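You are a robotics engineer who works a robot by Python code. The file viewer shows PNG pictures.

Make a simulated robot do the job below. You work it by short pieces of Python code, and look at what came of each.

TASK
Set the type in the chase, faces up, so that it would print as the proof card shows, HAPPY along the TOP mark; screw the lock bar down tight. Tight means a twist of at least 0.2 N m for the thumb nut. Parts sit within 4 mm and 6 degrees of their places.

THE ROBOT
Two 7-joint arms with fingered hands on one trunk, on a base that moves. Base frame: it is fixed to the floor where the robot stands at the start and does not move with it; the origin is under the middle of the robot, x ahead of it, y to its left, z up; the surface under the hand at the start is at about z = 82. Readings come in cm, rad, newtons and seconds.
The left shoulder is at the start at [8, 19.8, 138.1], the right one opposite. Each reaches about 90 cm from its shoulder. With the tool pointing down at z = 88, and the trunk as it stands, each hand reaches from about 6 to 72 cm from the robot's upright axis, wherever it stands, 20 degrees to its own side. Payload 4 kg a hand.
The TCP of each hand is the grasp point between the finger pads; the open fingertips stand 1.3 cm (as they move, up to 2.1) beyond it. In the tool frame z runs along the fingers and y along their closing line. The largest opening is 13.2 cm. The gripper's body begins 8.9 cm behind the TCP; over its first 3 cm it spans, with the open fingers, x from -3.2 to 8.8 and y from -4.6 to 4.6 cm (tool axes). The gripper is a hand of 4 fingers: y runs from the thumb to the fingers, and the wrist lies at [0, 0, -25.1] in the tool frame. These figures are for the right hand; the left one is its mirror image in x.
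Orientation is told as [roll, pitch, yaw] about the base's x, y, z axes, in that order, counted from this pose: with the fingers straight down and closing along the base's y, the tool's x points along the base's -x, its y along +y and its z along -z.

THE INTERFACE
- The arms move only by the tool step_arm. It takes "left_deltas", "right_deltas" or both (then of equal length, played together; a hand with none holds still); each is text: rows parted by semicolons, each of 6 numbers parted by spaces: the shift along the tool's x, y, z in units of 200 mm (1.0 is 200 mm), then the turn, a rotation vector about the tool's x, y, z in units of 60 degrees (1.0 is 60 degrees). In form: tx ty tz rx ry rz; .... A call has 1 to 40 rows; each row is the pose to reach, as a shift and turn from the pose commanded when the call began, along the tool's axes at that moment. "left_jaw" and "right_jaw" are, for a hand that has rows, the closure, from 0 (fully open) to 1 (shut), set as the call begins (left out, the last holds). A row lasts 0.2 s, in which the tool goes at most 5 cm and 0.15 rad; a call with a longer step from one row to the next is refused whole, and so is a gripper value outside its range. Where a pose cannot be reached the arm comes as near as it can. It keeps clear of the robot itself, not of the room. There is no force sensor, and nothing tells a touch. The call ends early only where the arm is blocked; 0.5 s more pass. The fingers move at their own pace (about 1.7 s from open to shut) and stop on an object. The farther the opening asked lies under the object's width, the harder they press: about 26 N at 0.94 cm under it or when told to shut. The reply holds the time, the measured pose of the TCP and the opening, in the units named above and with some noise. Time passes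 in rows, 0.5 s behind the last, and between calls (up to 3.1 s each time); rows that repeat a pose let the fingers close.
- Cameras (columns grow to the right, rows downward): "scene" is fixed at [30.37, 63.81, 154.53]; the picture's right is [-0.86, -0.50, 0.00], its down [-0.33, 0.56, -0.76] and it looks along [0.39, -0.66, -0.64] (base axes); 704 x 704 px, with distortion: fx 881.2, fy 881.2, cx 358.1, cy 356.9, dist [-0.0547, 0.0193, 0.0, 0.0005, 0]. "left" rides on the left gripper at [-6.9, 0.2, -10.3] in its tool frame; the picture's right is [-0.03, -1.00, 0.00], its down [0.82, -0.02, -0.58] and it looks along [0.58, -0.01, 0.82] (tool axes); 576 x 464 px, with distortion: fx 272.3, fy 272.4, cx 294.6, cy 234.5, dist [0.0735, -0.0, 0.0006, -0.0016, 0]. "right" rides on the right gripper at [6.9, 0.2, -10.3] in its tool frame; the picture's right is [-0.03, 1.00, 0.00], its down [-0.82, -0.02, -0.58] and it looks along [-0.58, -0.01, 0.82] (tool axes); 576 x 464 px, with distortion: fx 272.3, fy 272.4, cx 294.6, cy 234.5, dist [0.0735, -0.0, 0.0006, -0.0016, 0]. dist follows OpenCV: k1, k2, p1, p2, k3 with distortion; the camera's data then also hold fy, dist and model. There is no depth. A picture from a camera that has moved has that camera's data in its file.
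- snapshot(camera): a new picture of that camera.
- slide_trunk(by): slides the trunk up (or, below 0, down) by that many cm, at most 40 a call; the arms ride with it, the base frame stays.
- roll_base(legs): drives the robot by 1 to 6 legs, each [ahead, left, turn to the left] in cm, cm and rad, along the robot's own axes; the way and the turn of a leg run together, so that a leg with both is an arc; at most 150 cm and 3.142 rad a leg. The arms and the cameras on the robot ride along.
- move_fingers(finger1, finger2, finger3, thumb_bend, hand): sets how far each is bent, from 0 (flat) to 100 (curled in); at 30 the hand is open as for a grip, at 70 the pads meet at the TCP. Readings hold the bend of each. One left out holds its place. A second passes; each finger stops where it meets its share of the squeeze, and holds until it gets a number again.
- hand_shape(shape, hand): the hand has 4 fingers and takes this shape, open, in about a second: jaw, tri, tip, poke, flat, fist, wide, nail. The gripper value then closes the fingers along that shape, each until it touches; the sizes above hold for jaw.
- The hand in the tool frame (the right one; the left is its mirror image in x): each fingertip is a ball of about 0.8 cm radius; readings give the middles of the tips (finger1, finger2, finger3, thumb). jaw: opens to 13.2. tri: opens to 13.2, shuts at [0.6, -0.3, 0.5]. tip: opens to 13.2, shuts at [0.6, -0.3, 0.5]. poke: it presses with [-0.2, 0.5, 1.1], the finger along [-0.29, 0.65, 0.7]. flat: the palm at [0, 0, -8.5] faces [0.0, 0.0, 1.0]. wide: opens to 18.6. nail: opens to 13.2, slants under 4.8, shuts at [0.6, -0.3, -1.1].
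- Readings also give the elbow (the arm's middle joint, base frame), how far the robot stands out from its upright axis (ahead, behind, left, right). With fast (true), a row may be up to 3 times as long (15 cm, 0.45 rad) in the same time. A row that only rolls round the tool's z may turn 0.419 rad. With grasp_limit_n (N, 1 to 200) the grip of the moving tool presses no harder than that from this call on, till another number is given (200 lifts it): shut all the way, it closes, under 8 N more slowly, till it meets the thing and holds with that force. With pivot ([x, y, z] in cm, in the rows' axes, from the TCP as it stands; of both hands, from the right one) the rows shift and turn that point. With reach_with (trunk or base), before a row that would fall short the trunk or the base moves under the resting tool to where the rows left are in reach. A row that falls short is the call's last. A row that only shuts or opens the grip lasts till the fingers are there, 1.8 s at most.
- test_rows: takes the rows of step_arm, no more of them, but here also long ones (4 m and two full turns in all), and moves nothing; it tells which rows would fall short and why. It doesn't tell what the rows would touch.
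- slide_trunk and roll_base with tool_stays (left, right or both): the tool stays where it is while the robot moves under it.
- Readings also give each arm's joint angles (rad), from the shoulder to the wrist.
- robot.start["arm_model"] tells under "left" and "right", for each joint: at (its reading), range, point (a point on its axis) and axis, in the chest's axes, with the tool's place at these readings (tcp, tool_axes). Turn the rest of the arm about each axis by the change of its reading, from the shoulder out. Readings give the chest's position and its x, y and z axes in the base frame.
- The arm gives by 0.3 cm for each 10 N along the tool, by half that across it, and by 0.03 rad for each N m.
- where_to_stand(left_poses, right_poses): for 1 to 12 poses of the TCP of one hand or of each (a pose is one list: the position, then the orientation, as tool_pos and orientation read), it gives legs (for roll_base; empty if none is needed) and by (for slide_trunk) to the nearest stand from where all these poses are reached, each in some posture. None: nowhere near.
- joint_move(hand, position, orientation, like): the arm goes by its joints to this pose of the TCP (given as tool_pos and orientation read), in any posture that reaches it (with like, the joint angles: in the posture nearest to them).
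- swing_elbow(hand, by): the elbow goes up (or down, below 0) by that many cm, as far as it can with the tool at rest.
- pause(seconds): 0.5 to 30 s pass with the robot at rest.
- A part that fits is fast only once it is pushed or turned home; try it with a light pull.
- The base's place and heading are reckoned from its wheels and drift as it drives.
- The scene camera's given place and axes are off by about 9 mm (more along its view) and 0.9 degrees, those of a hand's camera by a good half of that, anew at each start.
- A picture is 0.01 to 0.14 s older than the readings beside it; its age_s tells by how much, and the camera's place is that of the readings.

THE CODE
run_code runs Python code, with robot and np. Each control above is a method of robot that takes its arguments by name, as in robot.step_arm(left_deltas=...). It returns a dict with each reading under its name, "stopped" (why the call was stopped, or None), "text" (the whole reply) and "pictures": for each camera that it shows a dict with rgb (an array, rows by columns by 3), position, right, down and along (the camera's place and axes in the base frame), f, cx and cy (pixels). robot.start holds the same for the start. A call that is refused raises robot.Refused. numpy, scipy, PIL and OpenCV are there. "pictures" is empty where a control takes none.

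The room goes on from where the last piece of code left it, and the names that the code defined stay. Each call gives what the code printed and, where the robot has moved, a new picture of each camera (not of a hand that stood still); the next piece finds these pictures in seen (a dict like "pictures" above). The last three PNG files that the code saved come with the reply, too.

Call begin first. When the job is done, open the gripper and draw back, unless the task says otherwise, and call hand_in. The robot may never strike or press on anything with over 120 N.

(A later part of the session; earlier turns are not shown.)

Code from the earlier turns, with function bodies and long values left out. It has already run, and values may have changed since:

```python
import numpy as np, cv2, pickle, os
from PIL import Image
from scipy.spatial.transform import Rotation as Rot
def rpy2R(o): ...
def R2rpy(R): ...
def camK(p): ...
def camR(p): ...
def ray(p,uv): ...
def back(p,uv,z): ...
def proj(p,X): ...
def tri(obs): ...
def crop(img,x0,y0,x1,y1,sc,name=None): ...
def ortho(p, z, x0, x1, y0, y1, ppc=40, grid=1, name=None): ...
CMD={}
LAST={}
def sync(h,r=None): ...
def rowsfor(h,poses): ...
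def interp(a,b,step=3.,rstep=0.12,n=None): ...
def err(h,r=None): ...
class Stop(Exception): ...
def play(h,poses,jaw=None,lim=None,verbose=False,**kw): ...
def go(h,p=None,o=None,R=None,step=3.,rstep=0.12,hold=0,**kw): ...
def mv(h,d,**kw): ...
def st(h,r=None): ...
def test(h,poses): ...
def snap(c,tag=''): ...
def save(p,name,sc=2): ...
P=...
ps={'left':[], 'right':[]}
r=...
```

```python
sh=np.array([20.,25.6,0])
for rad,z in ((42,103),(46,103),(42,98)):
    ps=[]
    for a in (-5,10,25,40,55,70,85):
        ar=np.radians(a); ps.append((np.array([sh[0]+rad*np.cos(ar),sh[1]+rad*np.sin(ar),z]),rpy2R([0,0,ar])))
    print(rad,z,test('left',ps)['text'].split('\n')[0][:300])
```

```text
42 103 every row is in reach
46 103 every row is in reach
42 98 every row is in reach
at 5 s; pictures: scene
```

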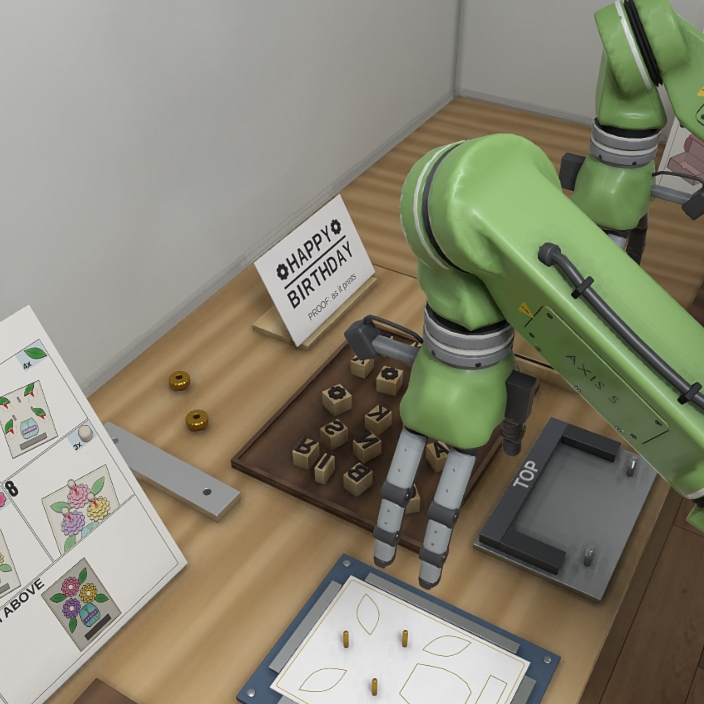

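```python
def arc(h,sh,rad,z,a0,a1,yawoff=0):
    n=int(abs(a1-a0)/4)+1
    return [(np.array([sh[0]+rad*np.cos(a),sh[1]+rad*np.sin(a),z]),rpy2R([0,0,a+yawoff])) for a in np.radians(np.linspace(a0,a1,n+1))]
ps=arc('left',sh,40,103,-5,85)
print(test('left',ps[::2])['text'].split('\n')[0])
go('left',ps[0][0],R=ps[0][1]); st('left')
pl0=snap('left','l0')
play('left',ps[:12]); st('left')
```

```text
every row is in reach
left t 6.1 pos [59.88, 22.03, 102.85] ori [0.001, -0.001, -0.082] w 13.2 err [ 0.03 -0.08 -0.15] [ 0.001 -0.001  0.005] q [-0.087, -0.365, 1.484, 0.894, 2.0, 2.691, -2.707]
left t 9.0 pos [51.56, 50.39, 102.9] ori [-0.005, 0.003, 0.664] w 13.2 err [ 0.06  0.14 -0.1 ] [-0.006 -0.001  0.   ] q [0.668, -0.365, 1.501, 0.866, 2.023, 2.67, -2.697]
at 9 s; pictures: scene, left
```

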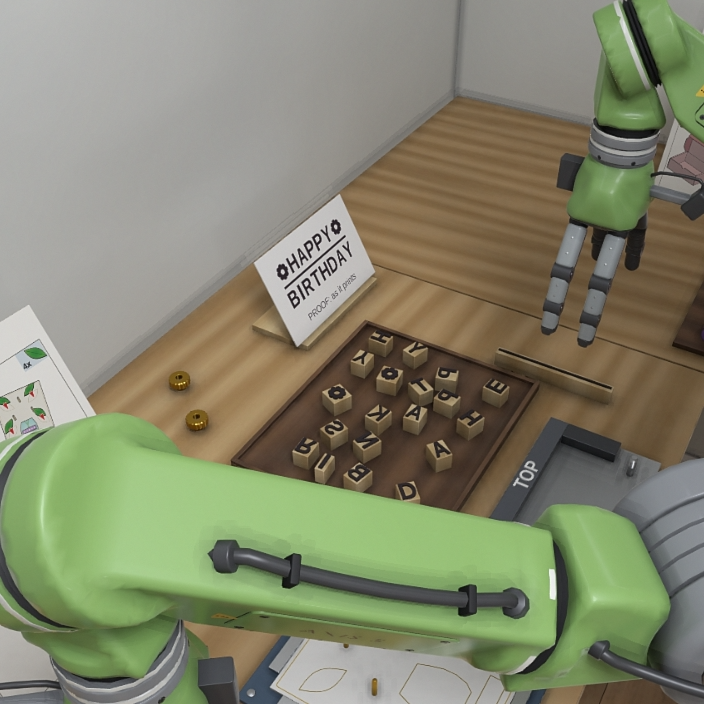

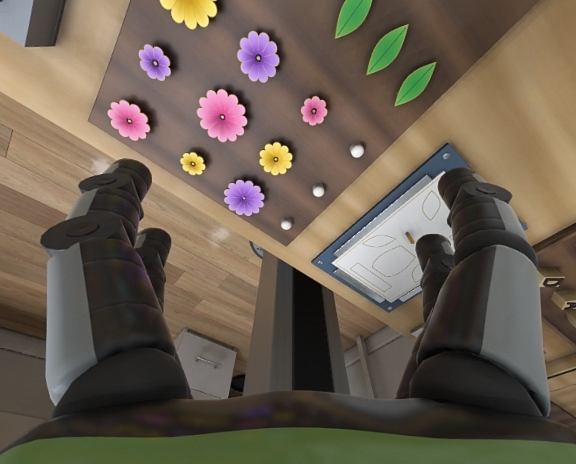

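```python
play('left',ps[12:]); st('left')
r=robot.hand_shape(shape='tip',hand='right'); LAST['r']=r; print(r['right_fingertips'],r['right_bend'],r['right_width'])
sync('right'); CMD['right']=(np.array([47.21,-10.535,103.52]),rpy2R([0,0,0]))
p=snap('scene'); crop(p['rgb'],500,100,704,380,4,'a.png')
```

```text
left t 11.9 pos [23.5, 65.66, 103.0] ori [-0.002, 0.002, 1.487] w 13.2 err [0.01 0.21 0.  ] [-0.002 -0.002  0.003] q [1.487, -0.358, 1.515, 0.838, 2.035, 2.653, -2.677]
[[1.84, 7.42, 0.45], [-1.83, 7.4, 0.5], [-1.75, -7.42, 0.44], [1.87, -7.44, 0.51]] [30.0, 30.0, 30.0, 30.0] 13.17
at 13 s; pictures: scene, left, a.png
```

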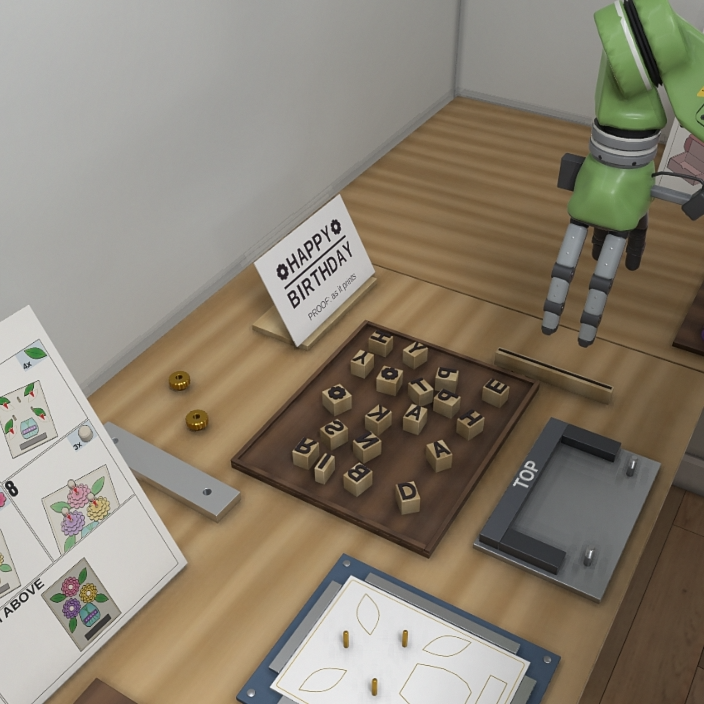

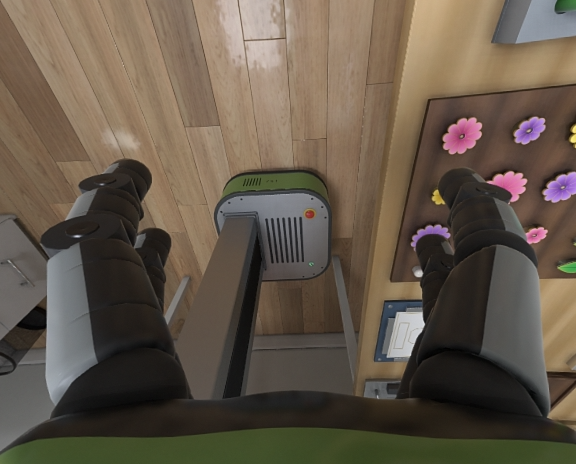

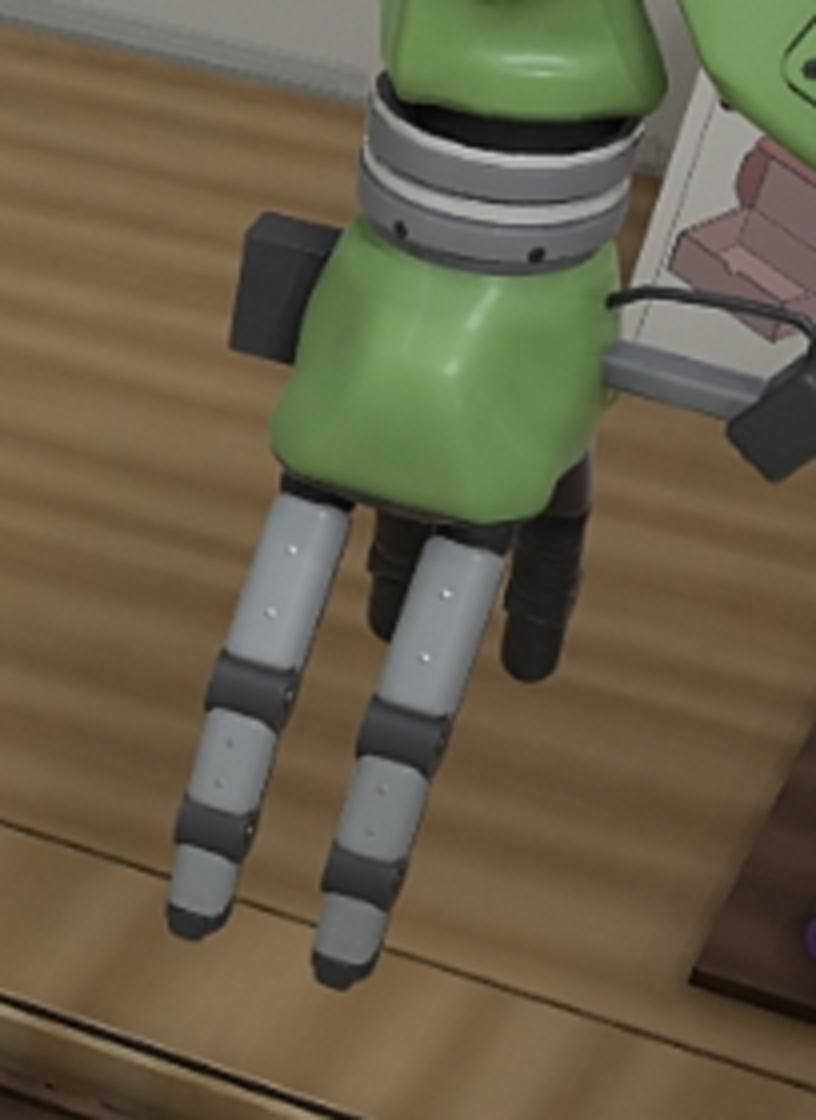

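```python
go('right',[52,3,100],[0,0,np.pi/2]); st('right')
ims=[];ims2=[]
TIP={}
for j in (0.3,0.5,0.6,0.7,0.75,0.8,0.85,0.9,1.0):
    r=go('right',jaw=j,hold=2); TIP[j]=(r['right_width'],np.array(r['right_fingertips']))
    print(j,r['right_width'],r['right_fingertips'],r['right_bend'])
    if j in(0.6,0.8,1.0):
        p=snap('scene'); ims.append(crop(p['rgb'],400,200,640,480,2)); q=snap('right','tip%g'%j); ims2.append(q['rgb'])
Image.fromarray(np.hstack(ims)).save('a.png'); Image.fromarray(np.hstack(ims2)).save('b.png')
```

```text
right t 16.8 pos [52.0, 2.76, 99.97] ori [0.003, 0.001, 1.574] w 13.17 err [ 0.   -0.24 -0.03] [-0.001  0.003  0.003] q [-0.482, -0.585, 1.536, 1.011, 2.093, 2.581, -0.569]
0.3 8.77 [[1.78, 5.45, 0.49], [-1.82, 5.39, 0.51], [-1.82, -5.42, 0.46], [1.85, -5.43, 0.45]] [42.0, 42.0, 42.0, 44.0]
0.5 6.6 [[1.74, 4.13, 0.51], [-1.85, 4.12, 0.54], [-1.79, -4.07, 0.53], [1.81, -4.15, 0.55]] [50.0, 50.0, 50.0, 50.0]
0.6 5.21 [[1.73, 3.45, 0.55], [-1.8, 3.38, 0.5], [-1.75, -3.43, 0.45], [1.86, -3.44, 0.48]] [54.0, 54.0, 54.0, 54.0]
0.7 3.88 [[1.75, 2.66, 0.53], [-1.78, 2.67, 0.49], [-1.72, -2.7, 0.46], [1.82, -2.79, 0.44]] [58.0, 58.0, 58.0, 58.0]
0.75 3.1 [[1.81, 2.42, 0.45], [-1.83, 2.36, 0.58], [-1.81, -2.34, 0.49], [1.79, -2.38, 0.59]] [60.0, 60.0, 60.0, 61.0]
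0.8 2.62 [[1.89, 2.06, 0.51], [-1.82, 2.09, 0.59], [-1.77, -2.1, 0.46], [1.86, -2.13, 0.48]] [62.0, 62.0, 62.0, 62.0]
0.85 1.98 [[1.74, 1.81, 0.48], [-1.79, 1.82, 0.51], [-1.87, -1.78, 0.5], [1.78, -1.85, 0.57]] [64.0, 64.0, 64.0, 64.0]
0.9 1.21 [[1.85, 1.37, 0.53], [-1.83, 1.32, 0.49], [-1.89, -1.37, 0.46], [1.84, -1.41, 0.55]] [66.0, 66.0, 66.0, 66.0]
1.0 0.04 [[1.83, 0.63, 0.5], [-1.73, 0.44, 0.39], [-1.8, -0.57, 0.36], [1.9, -0.5, 0.51]] [71.0, 71.0, 71.0, 70.0]
at 28 s; pictures: scene, right, a.png, b.png
```

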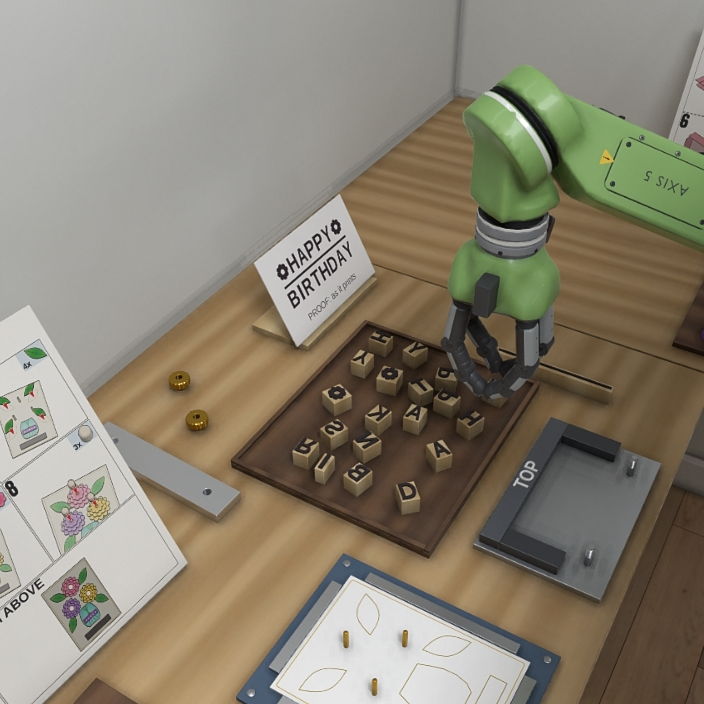

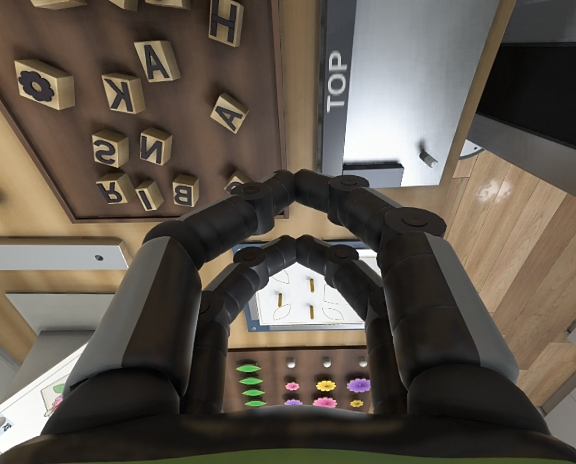

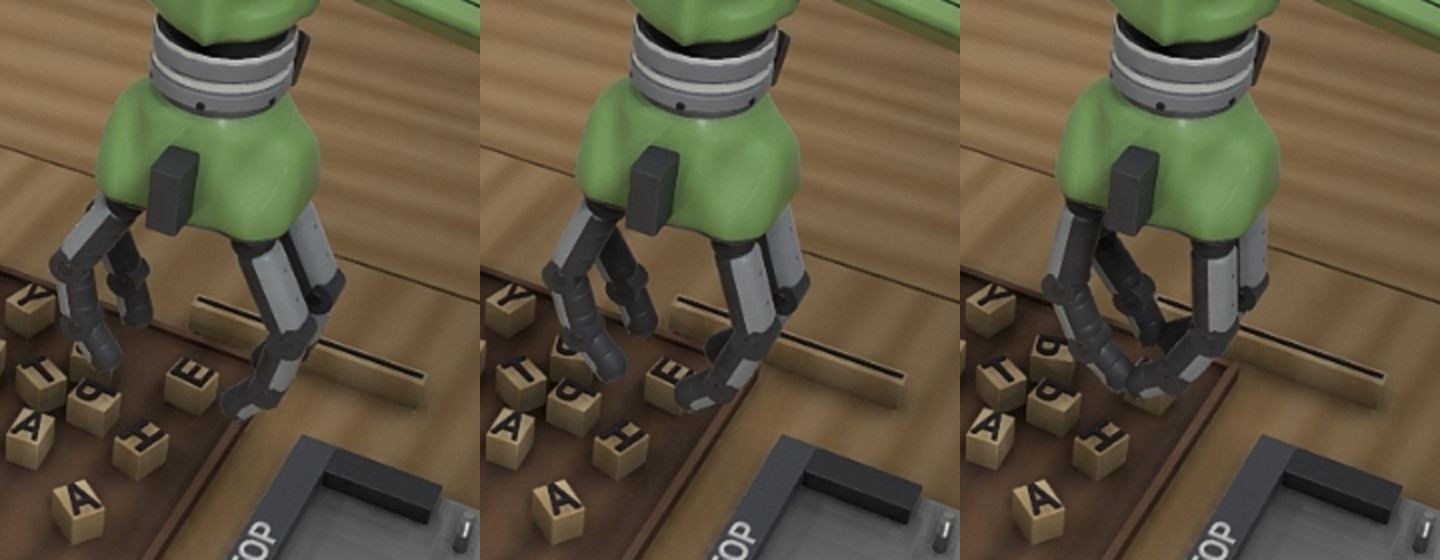

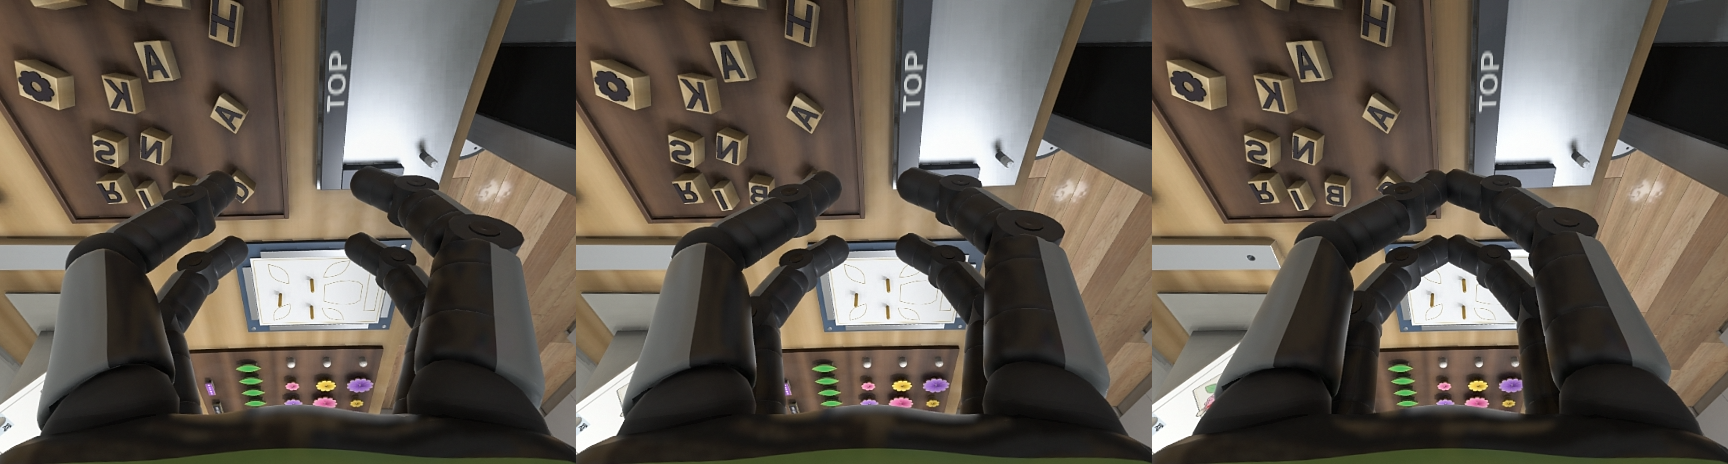

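```python
print(LAST['r']['right_shape'])
go('right',jaw=0.6,hold=2)
ims=[];ims2=[]
for b in (30,15,0):
    r=robot.move_fingers(finger2=b,finger3=b,hand='right'); LAST['r']=r
    r=robot.pause(seconds=0.5); LAST['r']=r
    print(b,r['right_width'],r['right_fingertips'],r['right_bend'],r['right_shape'])
    p=snap('scene'); ims.append(crop(p['rgb'],380,200,640,480,2)); q=snap('right','f%g'%b); ims2.append(q['rgb'])
Image.fromarray(np.hstack(ims)).save('a.png'); Image.fromarray(np.hstack(ims2)).save('b.png')
```

```text
tip
30 5.36 [[1.8, 3.44, 0.5], [-1.81, 7.1, 0.6], [-1.81, -6.99, 0.65], [1.85, -3.42, 0.5]] [54.0, 32.0, 32.0, 54.0] fingers
15 5.4 [[1.8, 3.44, 0.5], [-1.82, 8.88, -0.19], [-1.81, -8.9, -0.22], [1.8, -3.51, 0.44]] [54.0, 15.0, 15.0, 43.0] fingers
0 5.4 [[1.8, 3.44, 0.5], [-1.79, 10.38, -1.23], [-1.75, -10.31, -1.32], [1.8, -3.51, 0.44]] [54.0, 0.0, 0.0, 41.0] fingers
at 34 s; pictures: scene, right, a.png, b.png
```

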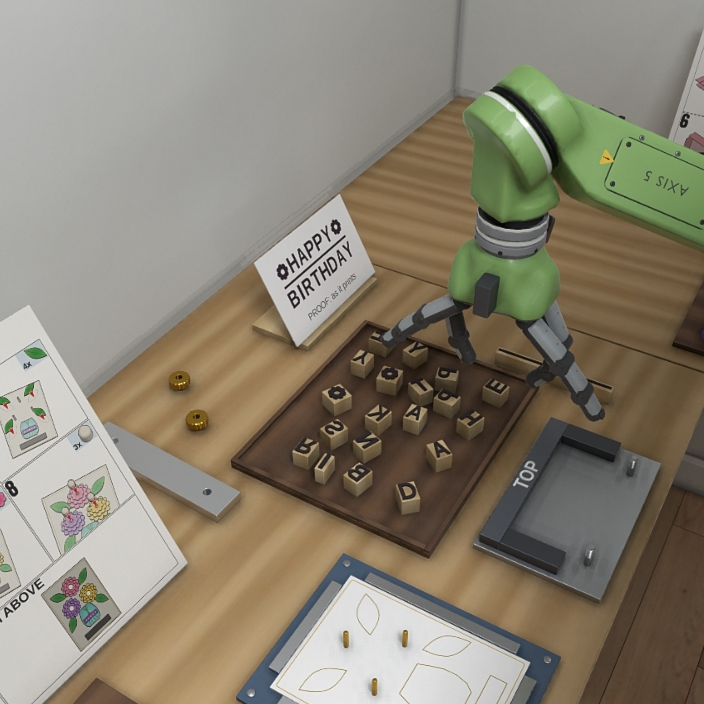

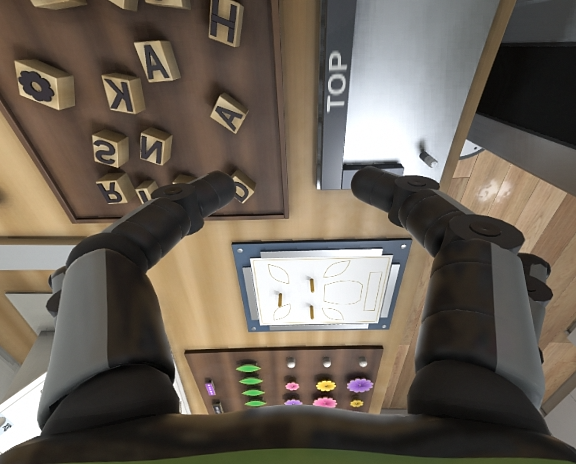

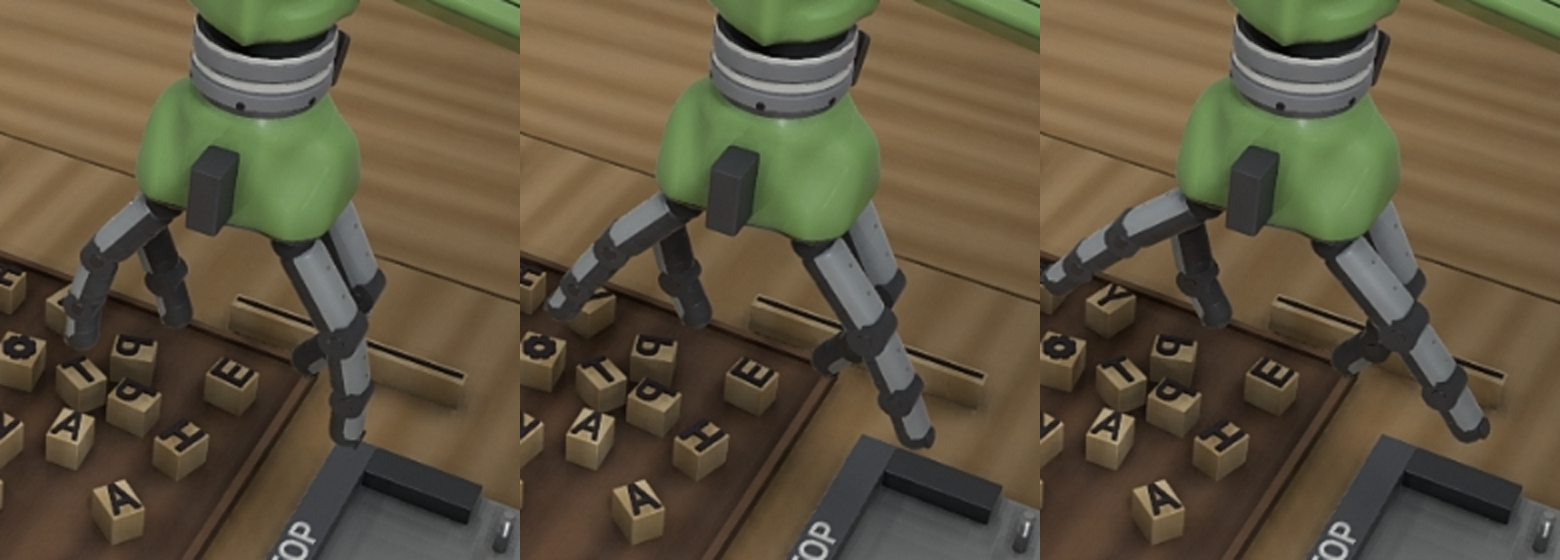

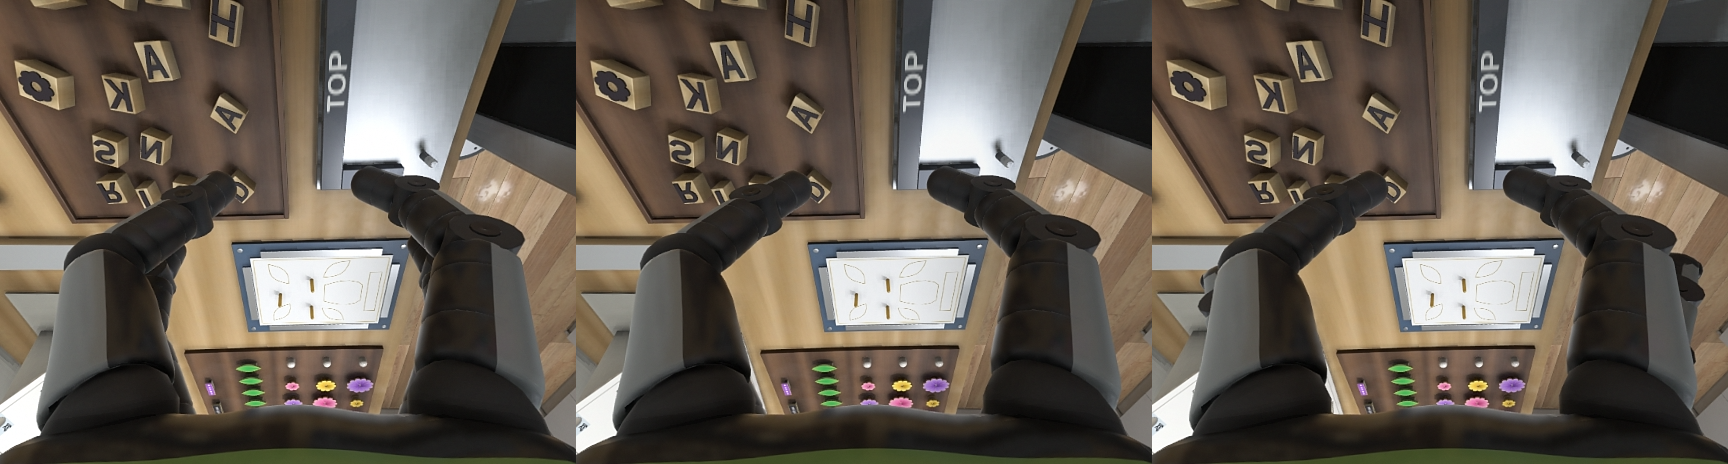

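```python
def settle(t=0.5):
    LAST['r']=robot.pause(seconds=t); return LAST['r']
def view(p,yaw,tilt=0,tag='',h='right',check=True):
    # tilt>0: camera turns toward straight down
    R=rpy2R([0,0,np.radians(yaw)])@Rot.from_euler('y',np.radians(tilt if h=='right' else -tilt)).as_matrix()
    if check:
        t=test(h,interp(CMD[h],(np.array(p,float),R),8,0.4))['text'].split('\n')[0]
        if 'every' not in t: print(p,yaw,tilt,t[:300]); return None
    go(h,p,R=R,rstep=0.14); settle(1.0)
    q=snap(h,tag); e,w=err(h); print(q['id'],p,yaw,tilt,'err',np.round(e,2),np.round(w,3),'q',np.round(LAST['r'][h+'_joint angles'],2))
    return q
SV=[]
for p,yaw,tilt in [([45,4,95],90,0),([45,-2,93],90,15),([58,4,95],90,0),([66,6,95],90,10),([66,-4,96],90,10),([60,-8,95],90,0),([58,-8,96],45,0),([66,0,96],45,10),([68,0,96],0,10),([66,-8,95],0,0),([56,-2,95],0,0),([47,-1,94],0,0),([47,-1,93],0,15)]:
    q=view(p,yaw,tilt,'sv')
    if q: SV.append(q)
def sheet(ps,name,cols=3,sc=1):
    ims=[(p['rgb'] if isinstance(p,dict) else p) for p in ps]
    while len(ims)%cols: ims.append(np.zeros_like(ims[0]))
    im=np.vstack([np.hstack(ims[i:i+cols]) for i in range(0,len(ims),cols)])
    if sc!=1: im=cv2.resize(im,None,fx=sc,fy=sc,interpolation=cv2.INTER_AREA if sc<1 else cv2.INTER_CUBIC)
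    Image.fromarray(im).save(name)
sheet(SV[:6],'a.png'); sheet(SV[6:],'b.png')
```

```text
14 [45, 4, 95] 90 0 err [-0.03 -0.15  0.2 ] [-0.003  0.004  0.003] q [-0.62 -0.77  1.35  1.32  2.18  2.46 -0.34]
15 [45, -2, 93] 90 15 err [-0.01 -0.24 -0.04] [ 0.001 -0.002  0.003] q [-0.63 -0.82  1.42  1.18  1.93  2.5  -0.42]
16 [58, 4, 95] 90 0 err [ 0.07 -0.22 -0.23] [-0.002 -0.     0.002] q [-0.44 -0.25  1.19  0.93  2.24  2.39 -0.47]
17 [66, 6, 95] 90 10 err [ 0.03 -0.05 -0.06] [-0.     0.003 -0.001] q [-0.48  0.26  0.9   0.58  2.15  2.3  -0.39]
18 [66, -4, 96] 90 10 err [ 0.15 -0.01 -0.09] [-0.     0.003 -0.001] q [-0.3   0.04  1.1   0.64  2.11  2.32 -0.6 ]
19 [60, -8, 95] 90 0 err [-0.1  -0.22 -0.2 ] [-0.002  0.003  0.002] q [-0.14 -0.35  1.27  0.92  2.27  2.35 -0.73]
20 [58, -8, 96] 45 0 err [-0.11 -0.07  0.1 ] [-0.002  0.004  0.002] q [-0.15 -0.39  1.22  1.1   2.15  2.5  -0.05]
21 [66, 0, 96] 45 10 err [-0.2 -0.3 -0.2] [ 0.    -0.     0.001] q [-0.33  0.25  0.89  0.64  2.08  2.5   0.11]
22 [68, 0, 96] 0 10 err [ 0.06 -0.33 -0.13] [-0.003  0.002  0.003] q [-0.26  0.44  0.61  0.74  2.15  2.57  0.8 ]
23 [66, -8, 95] 0 0 err [ 0.   -0.09  0.07] [-0.002  0.001  0.001] q [-0.13  0.08  0.77  1.07  2.16  2.5   0.71]
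24 [56, -2, 95] 0 0 err [ 0.12 -0.2   0.11] [-0.002  0.001  0.001] q [-0.31 -0.28  0.93  1.33  2.06  2.62  0.8 ]
25 [47, -1, 94] 0 0 err [-0.1  -0.16 -0.17] [-0.002  0.001  0.001] q [-0.44 -0.56  0.92  1.63  2.04  2.64  0.91]
26 [47, -1, 93] 0 15 err [-0.01 -0.19 -0.03] [-0.005  0.003  0.003] q [-0.37 -0.46  1.09  1.18  1.99  2.81  0.72]
at 63 s; pictures: scene, right, a.png, b.png
```

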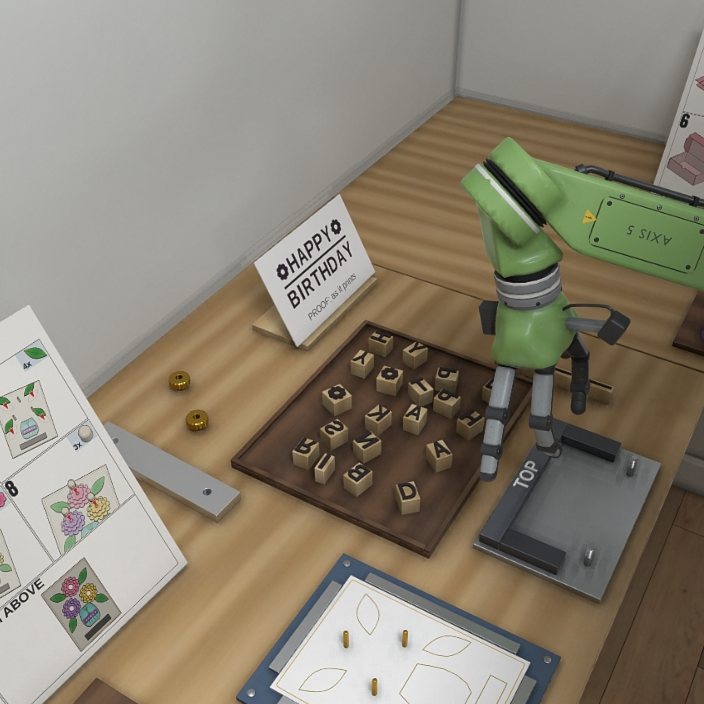

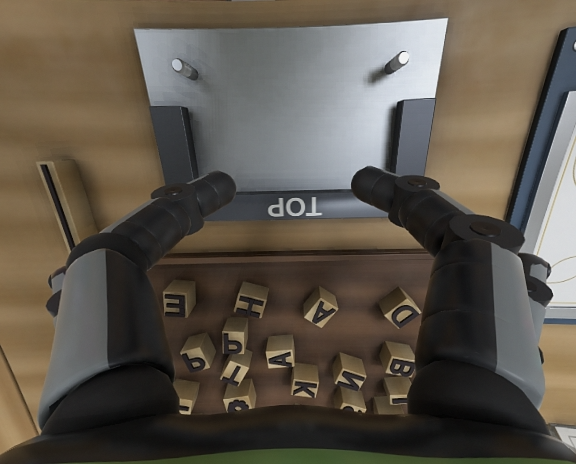

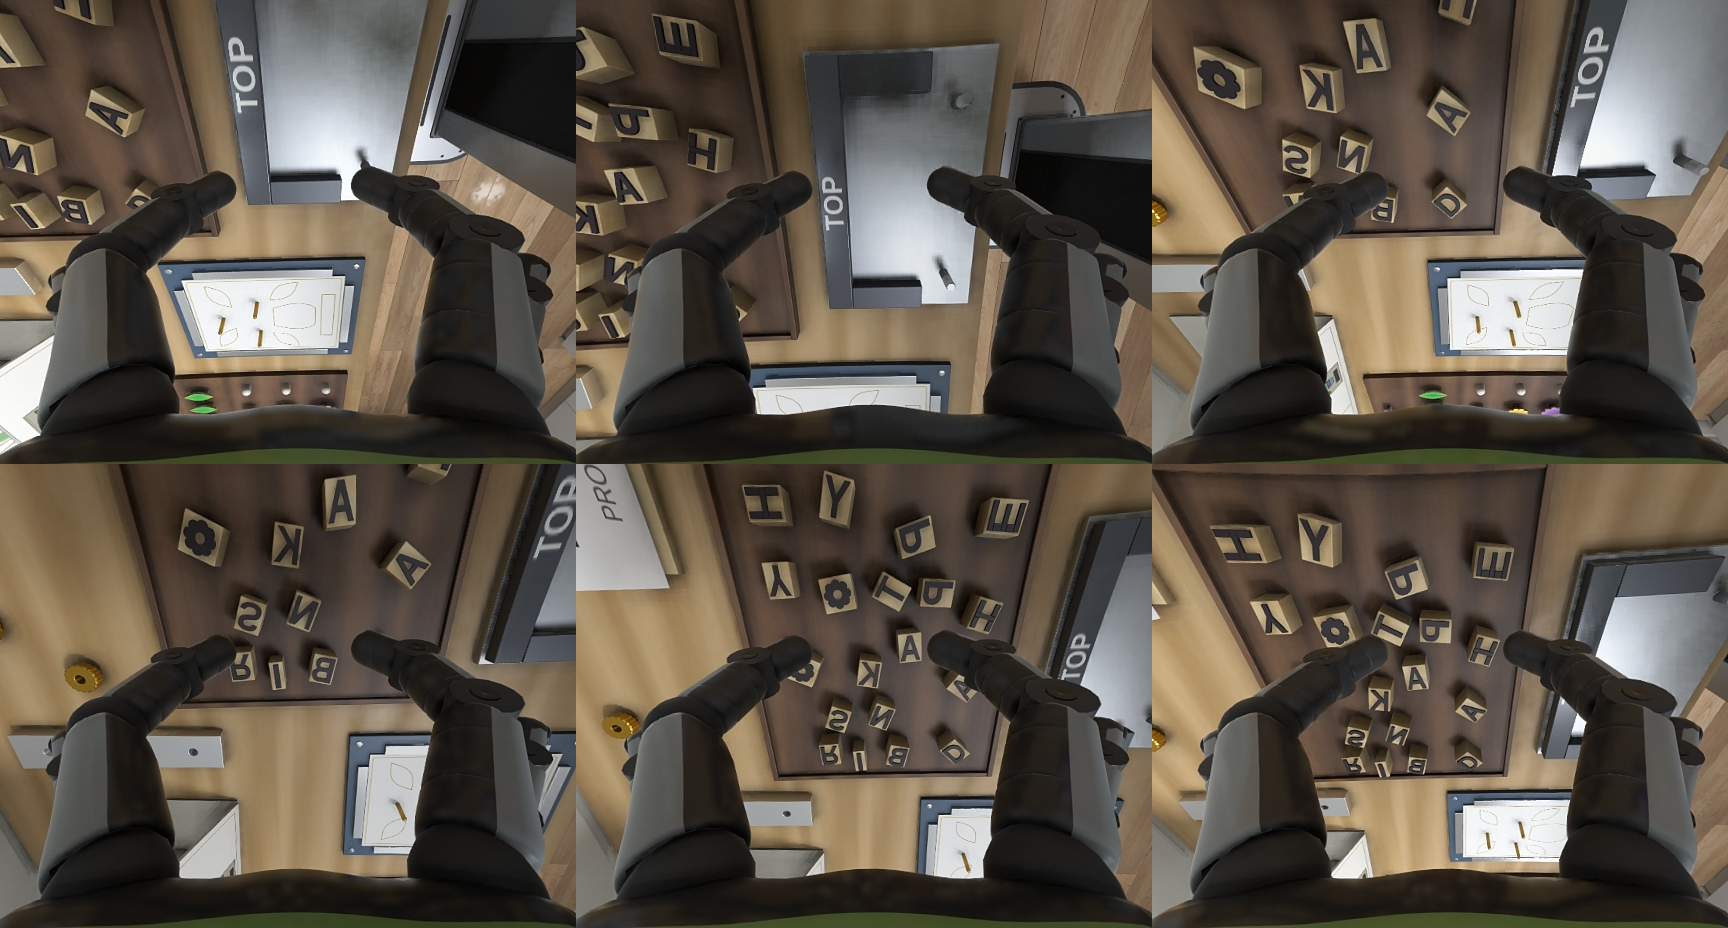

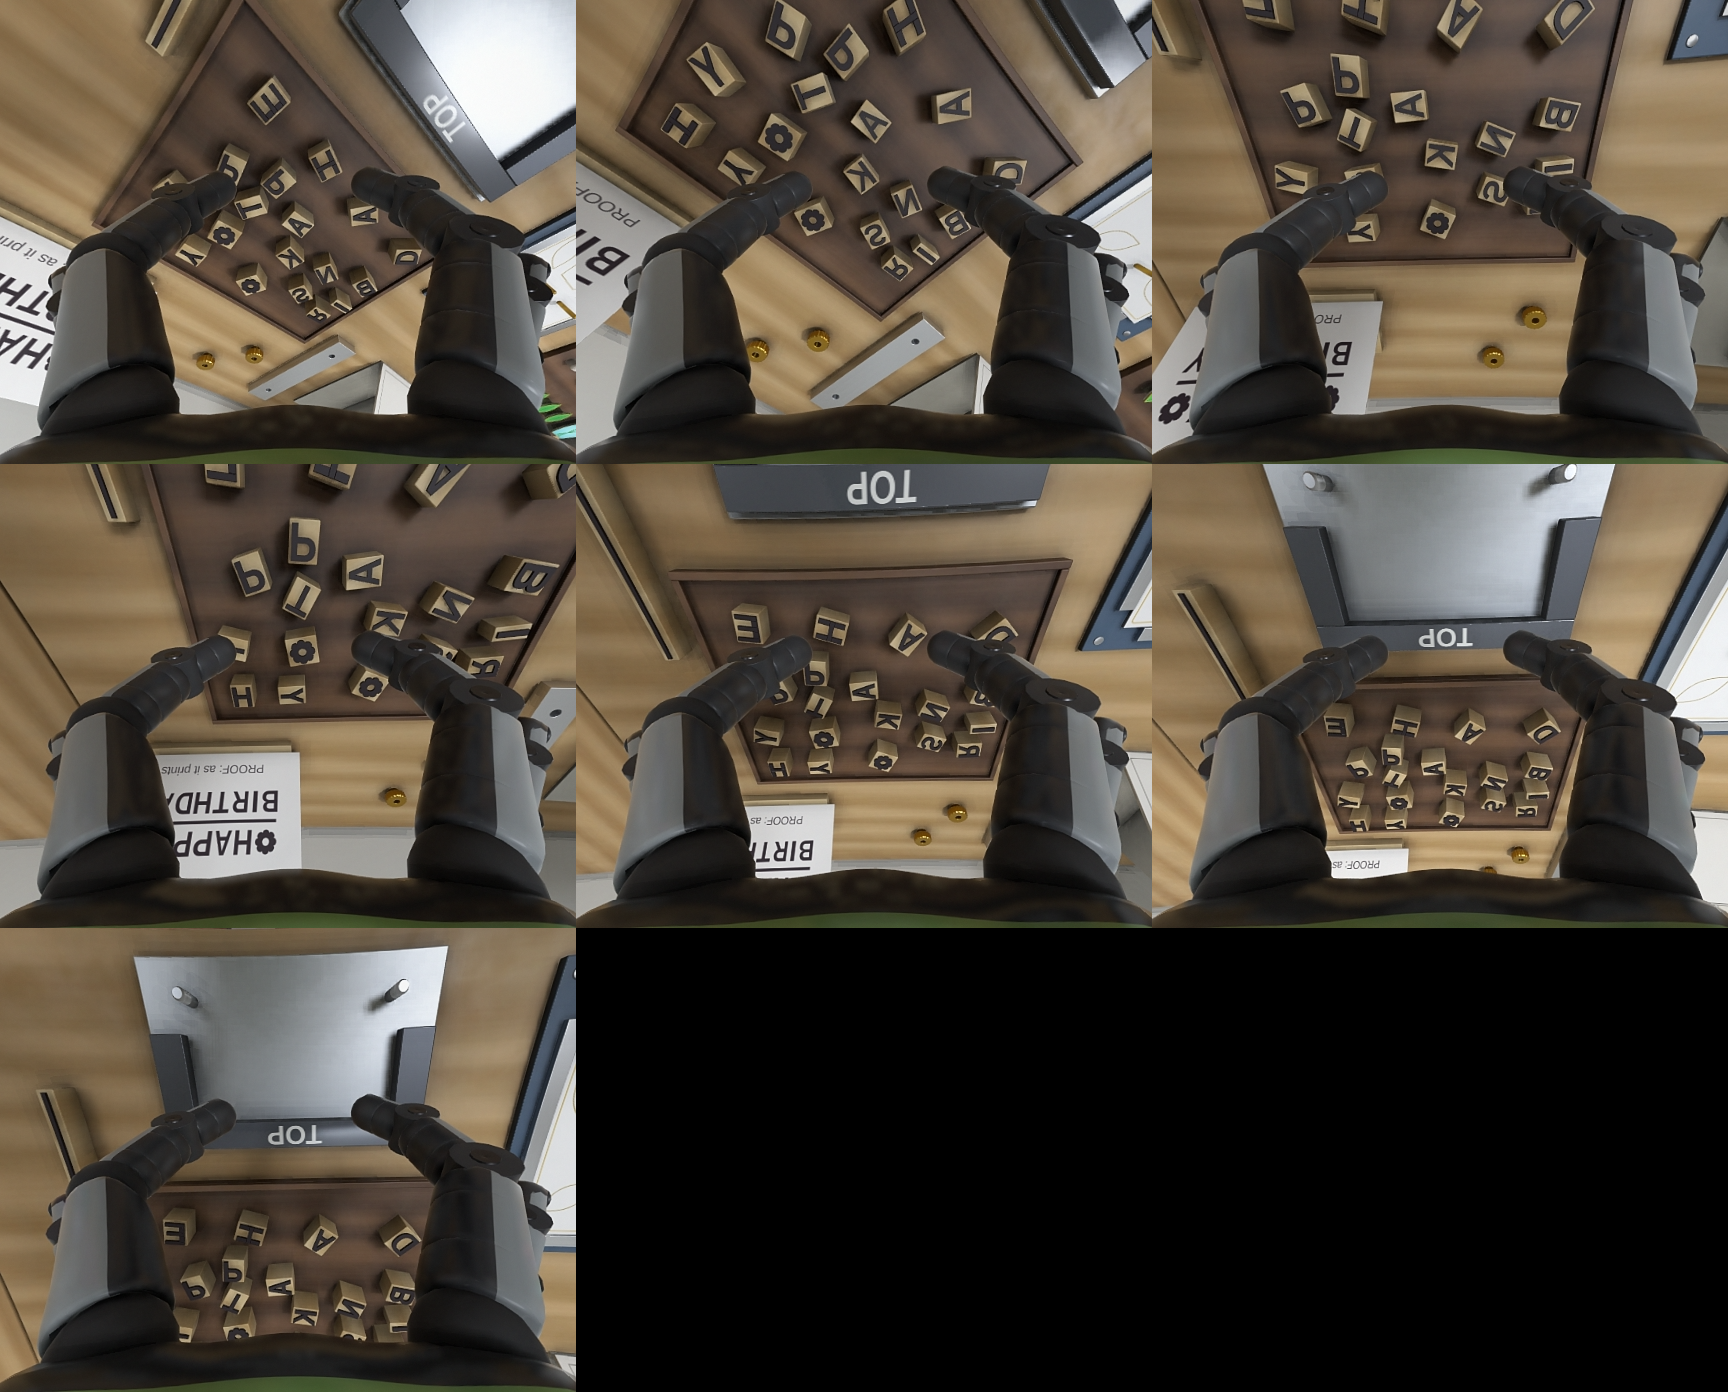

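```python
n0=len(SV)
for p,yaw,tilt in [([46,-2,94],-45,5),([45,0,93],-90,12),([45,-6,94],-90,0),([54,-14,95],-90,8),([64,-8,95],-90,10),([65,0,95],-90,10),([62,0,96],0,0),([62,0,96],135,8),([60,4,95],180,8),([60,-8,95],180,8),([44,-1,93],180,0),([45,-1,93],135,8)]:
    R=rpy2R([0,0,np.radians(yaw)])
    if yaw==135 and p[0]==62: go('right',[62,0,96],[0,0,np.radians(60)],rstep=0.14)
    q=view(p,yaw,tilt,'sv')
    if q: SV.append(q)
sheet(SV[n0:n0+6],'a.png'); sheet(SV[n0+6:],'b.png')
```

```text
27 [46, -2, 94] -45 5 err [ 0.03 -0.31 -0.11] [-0.003  0.001  0.002] q [-0.35 -0.49  0.74  1.72  2.07  2.71  1.59]
28 [45, 0, 93] -90 12 err [ 0.05 -0.19 -0.05] [0.001 0.002 0.001] q [-0.33 -0.36  0.34  2.04  2.36  2.52  2.55]
29 [45, -6, 94] -90 0 err [ 0.07 -0.12  0.04] [-0.001  0.    -0.   ] q [-0.3  -0.48  0.55  1.95  1.96  2.73  2.27]
30 [54, -14, 95] -90 8 err [ 0.14 -0.35 -0.03] [-0.004  0.002  0.002] q [ 0.11 -0.26  0.63  1.65  2.09  2.77  1.89]
31 [64, -8, 95] -90 10 err [-0.03 -0.36 -0.13] [-0.004  0.002  0.003] q [-0.03  0.17  0.35  1.44  2.29  2.56  2.21]
32 [65, 0, 95] -90 10 err [ 0.1  -0.16 -0.31] [-0.004  0.002  0.005] q [-0.21  0.27  0.27  1.41  2.37  2.46  2.46]
33 [62, 0, 96] 0 0 err [ 0.21 -0.2  -0.17] [ 0.     0.007 -0.003] q [-0.31  0.06  0.63  1.26  2.11  2.56  0.86]
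34 [62, 0, 96] 135 8 err [ 0.04 -0.2  -0.01] [-0.003 -0.    -0.004] q [-0.39 -0.16  1.01  1.02  2.18  2.28 -1.25]
35 [60, 4, 95] 180 8 err [-0.05 -0.09  0.  ] [-0.003  0.005 -0.004] q [-0.45 -0.27  1.07  1.04  2.34  2.14 -1.87]
36 [60, -8, 95] 180 8 err [-0.27 -0.15  0.02] [-0.003  0.005 -0.004] q [-0.16 -0.45  1.16  1.15  2.38  2.13 -2.15]
37 [44, -1, 93] 180 0 err [-0.13  0.06  0.01] [-0.002  0.002 -0.002] q [-0.5  -0.84  1.18  1.46  2.32  2.27 -1.89]
38 [45, -1, 93] 135 8 err [-0.14 -0.25  0.1 ] [-0.     0.004  0.001] q [-0.6  -0.75  1.04  1.56  2.16  2.3  -1.07]
at 98 s; pictures: scene, right, a.png, b.png
```

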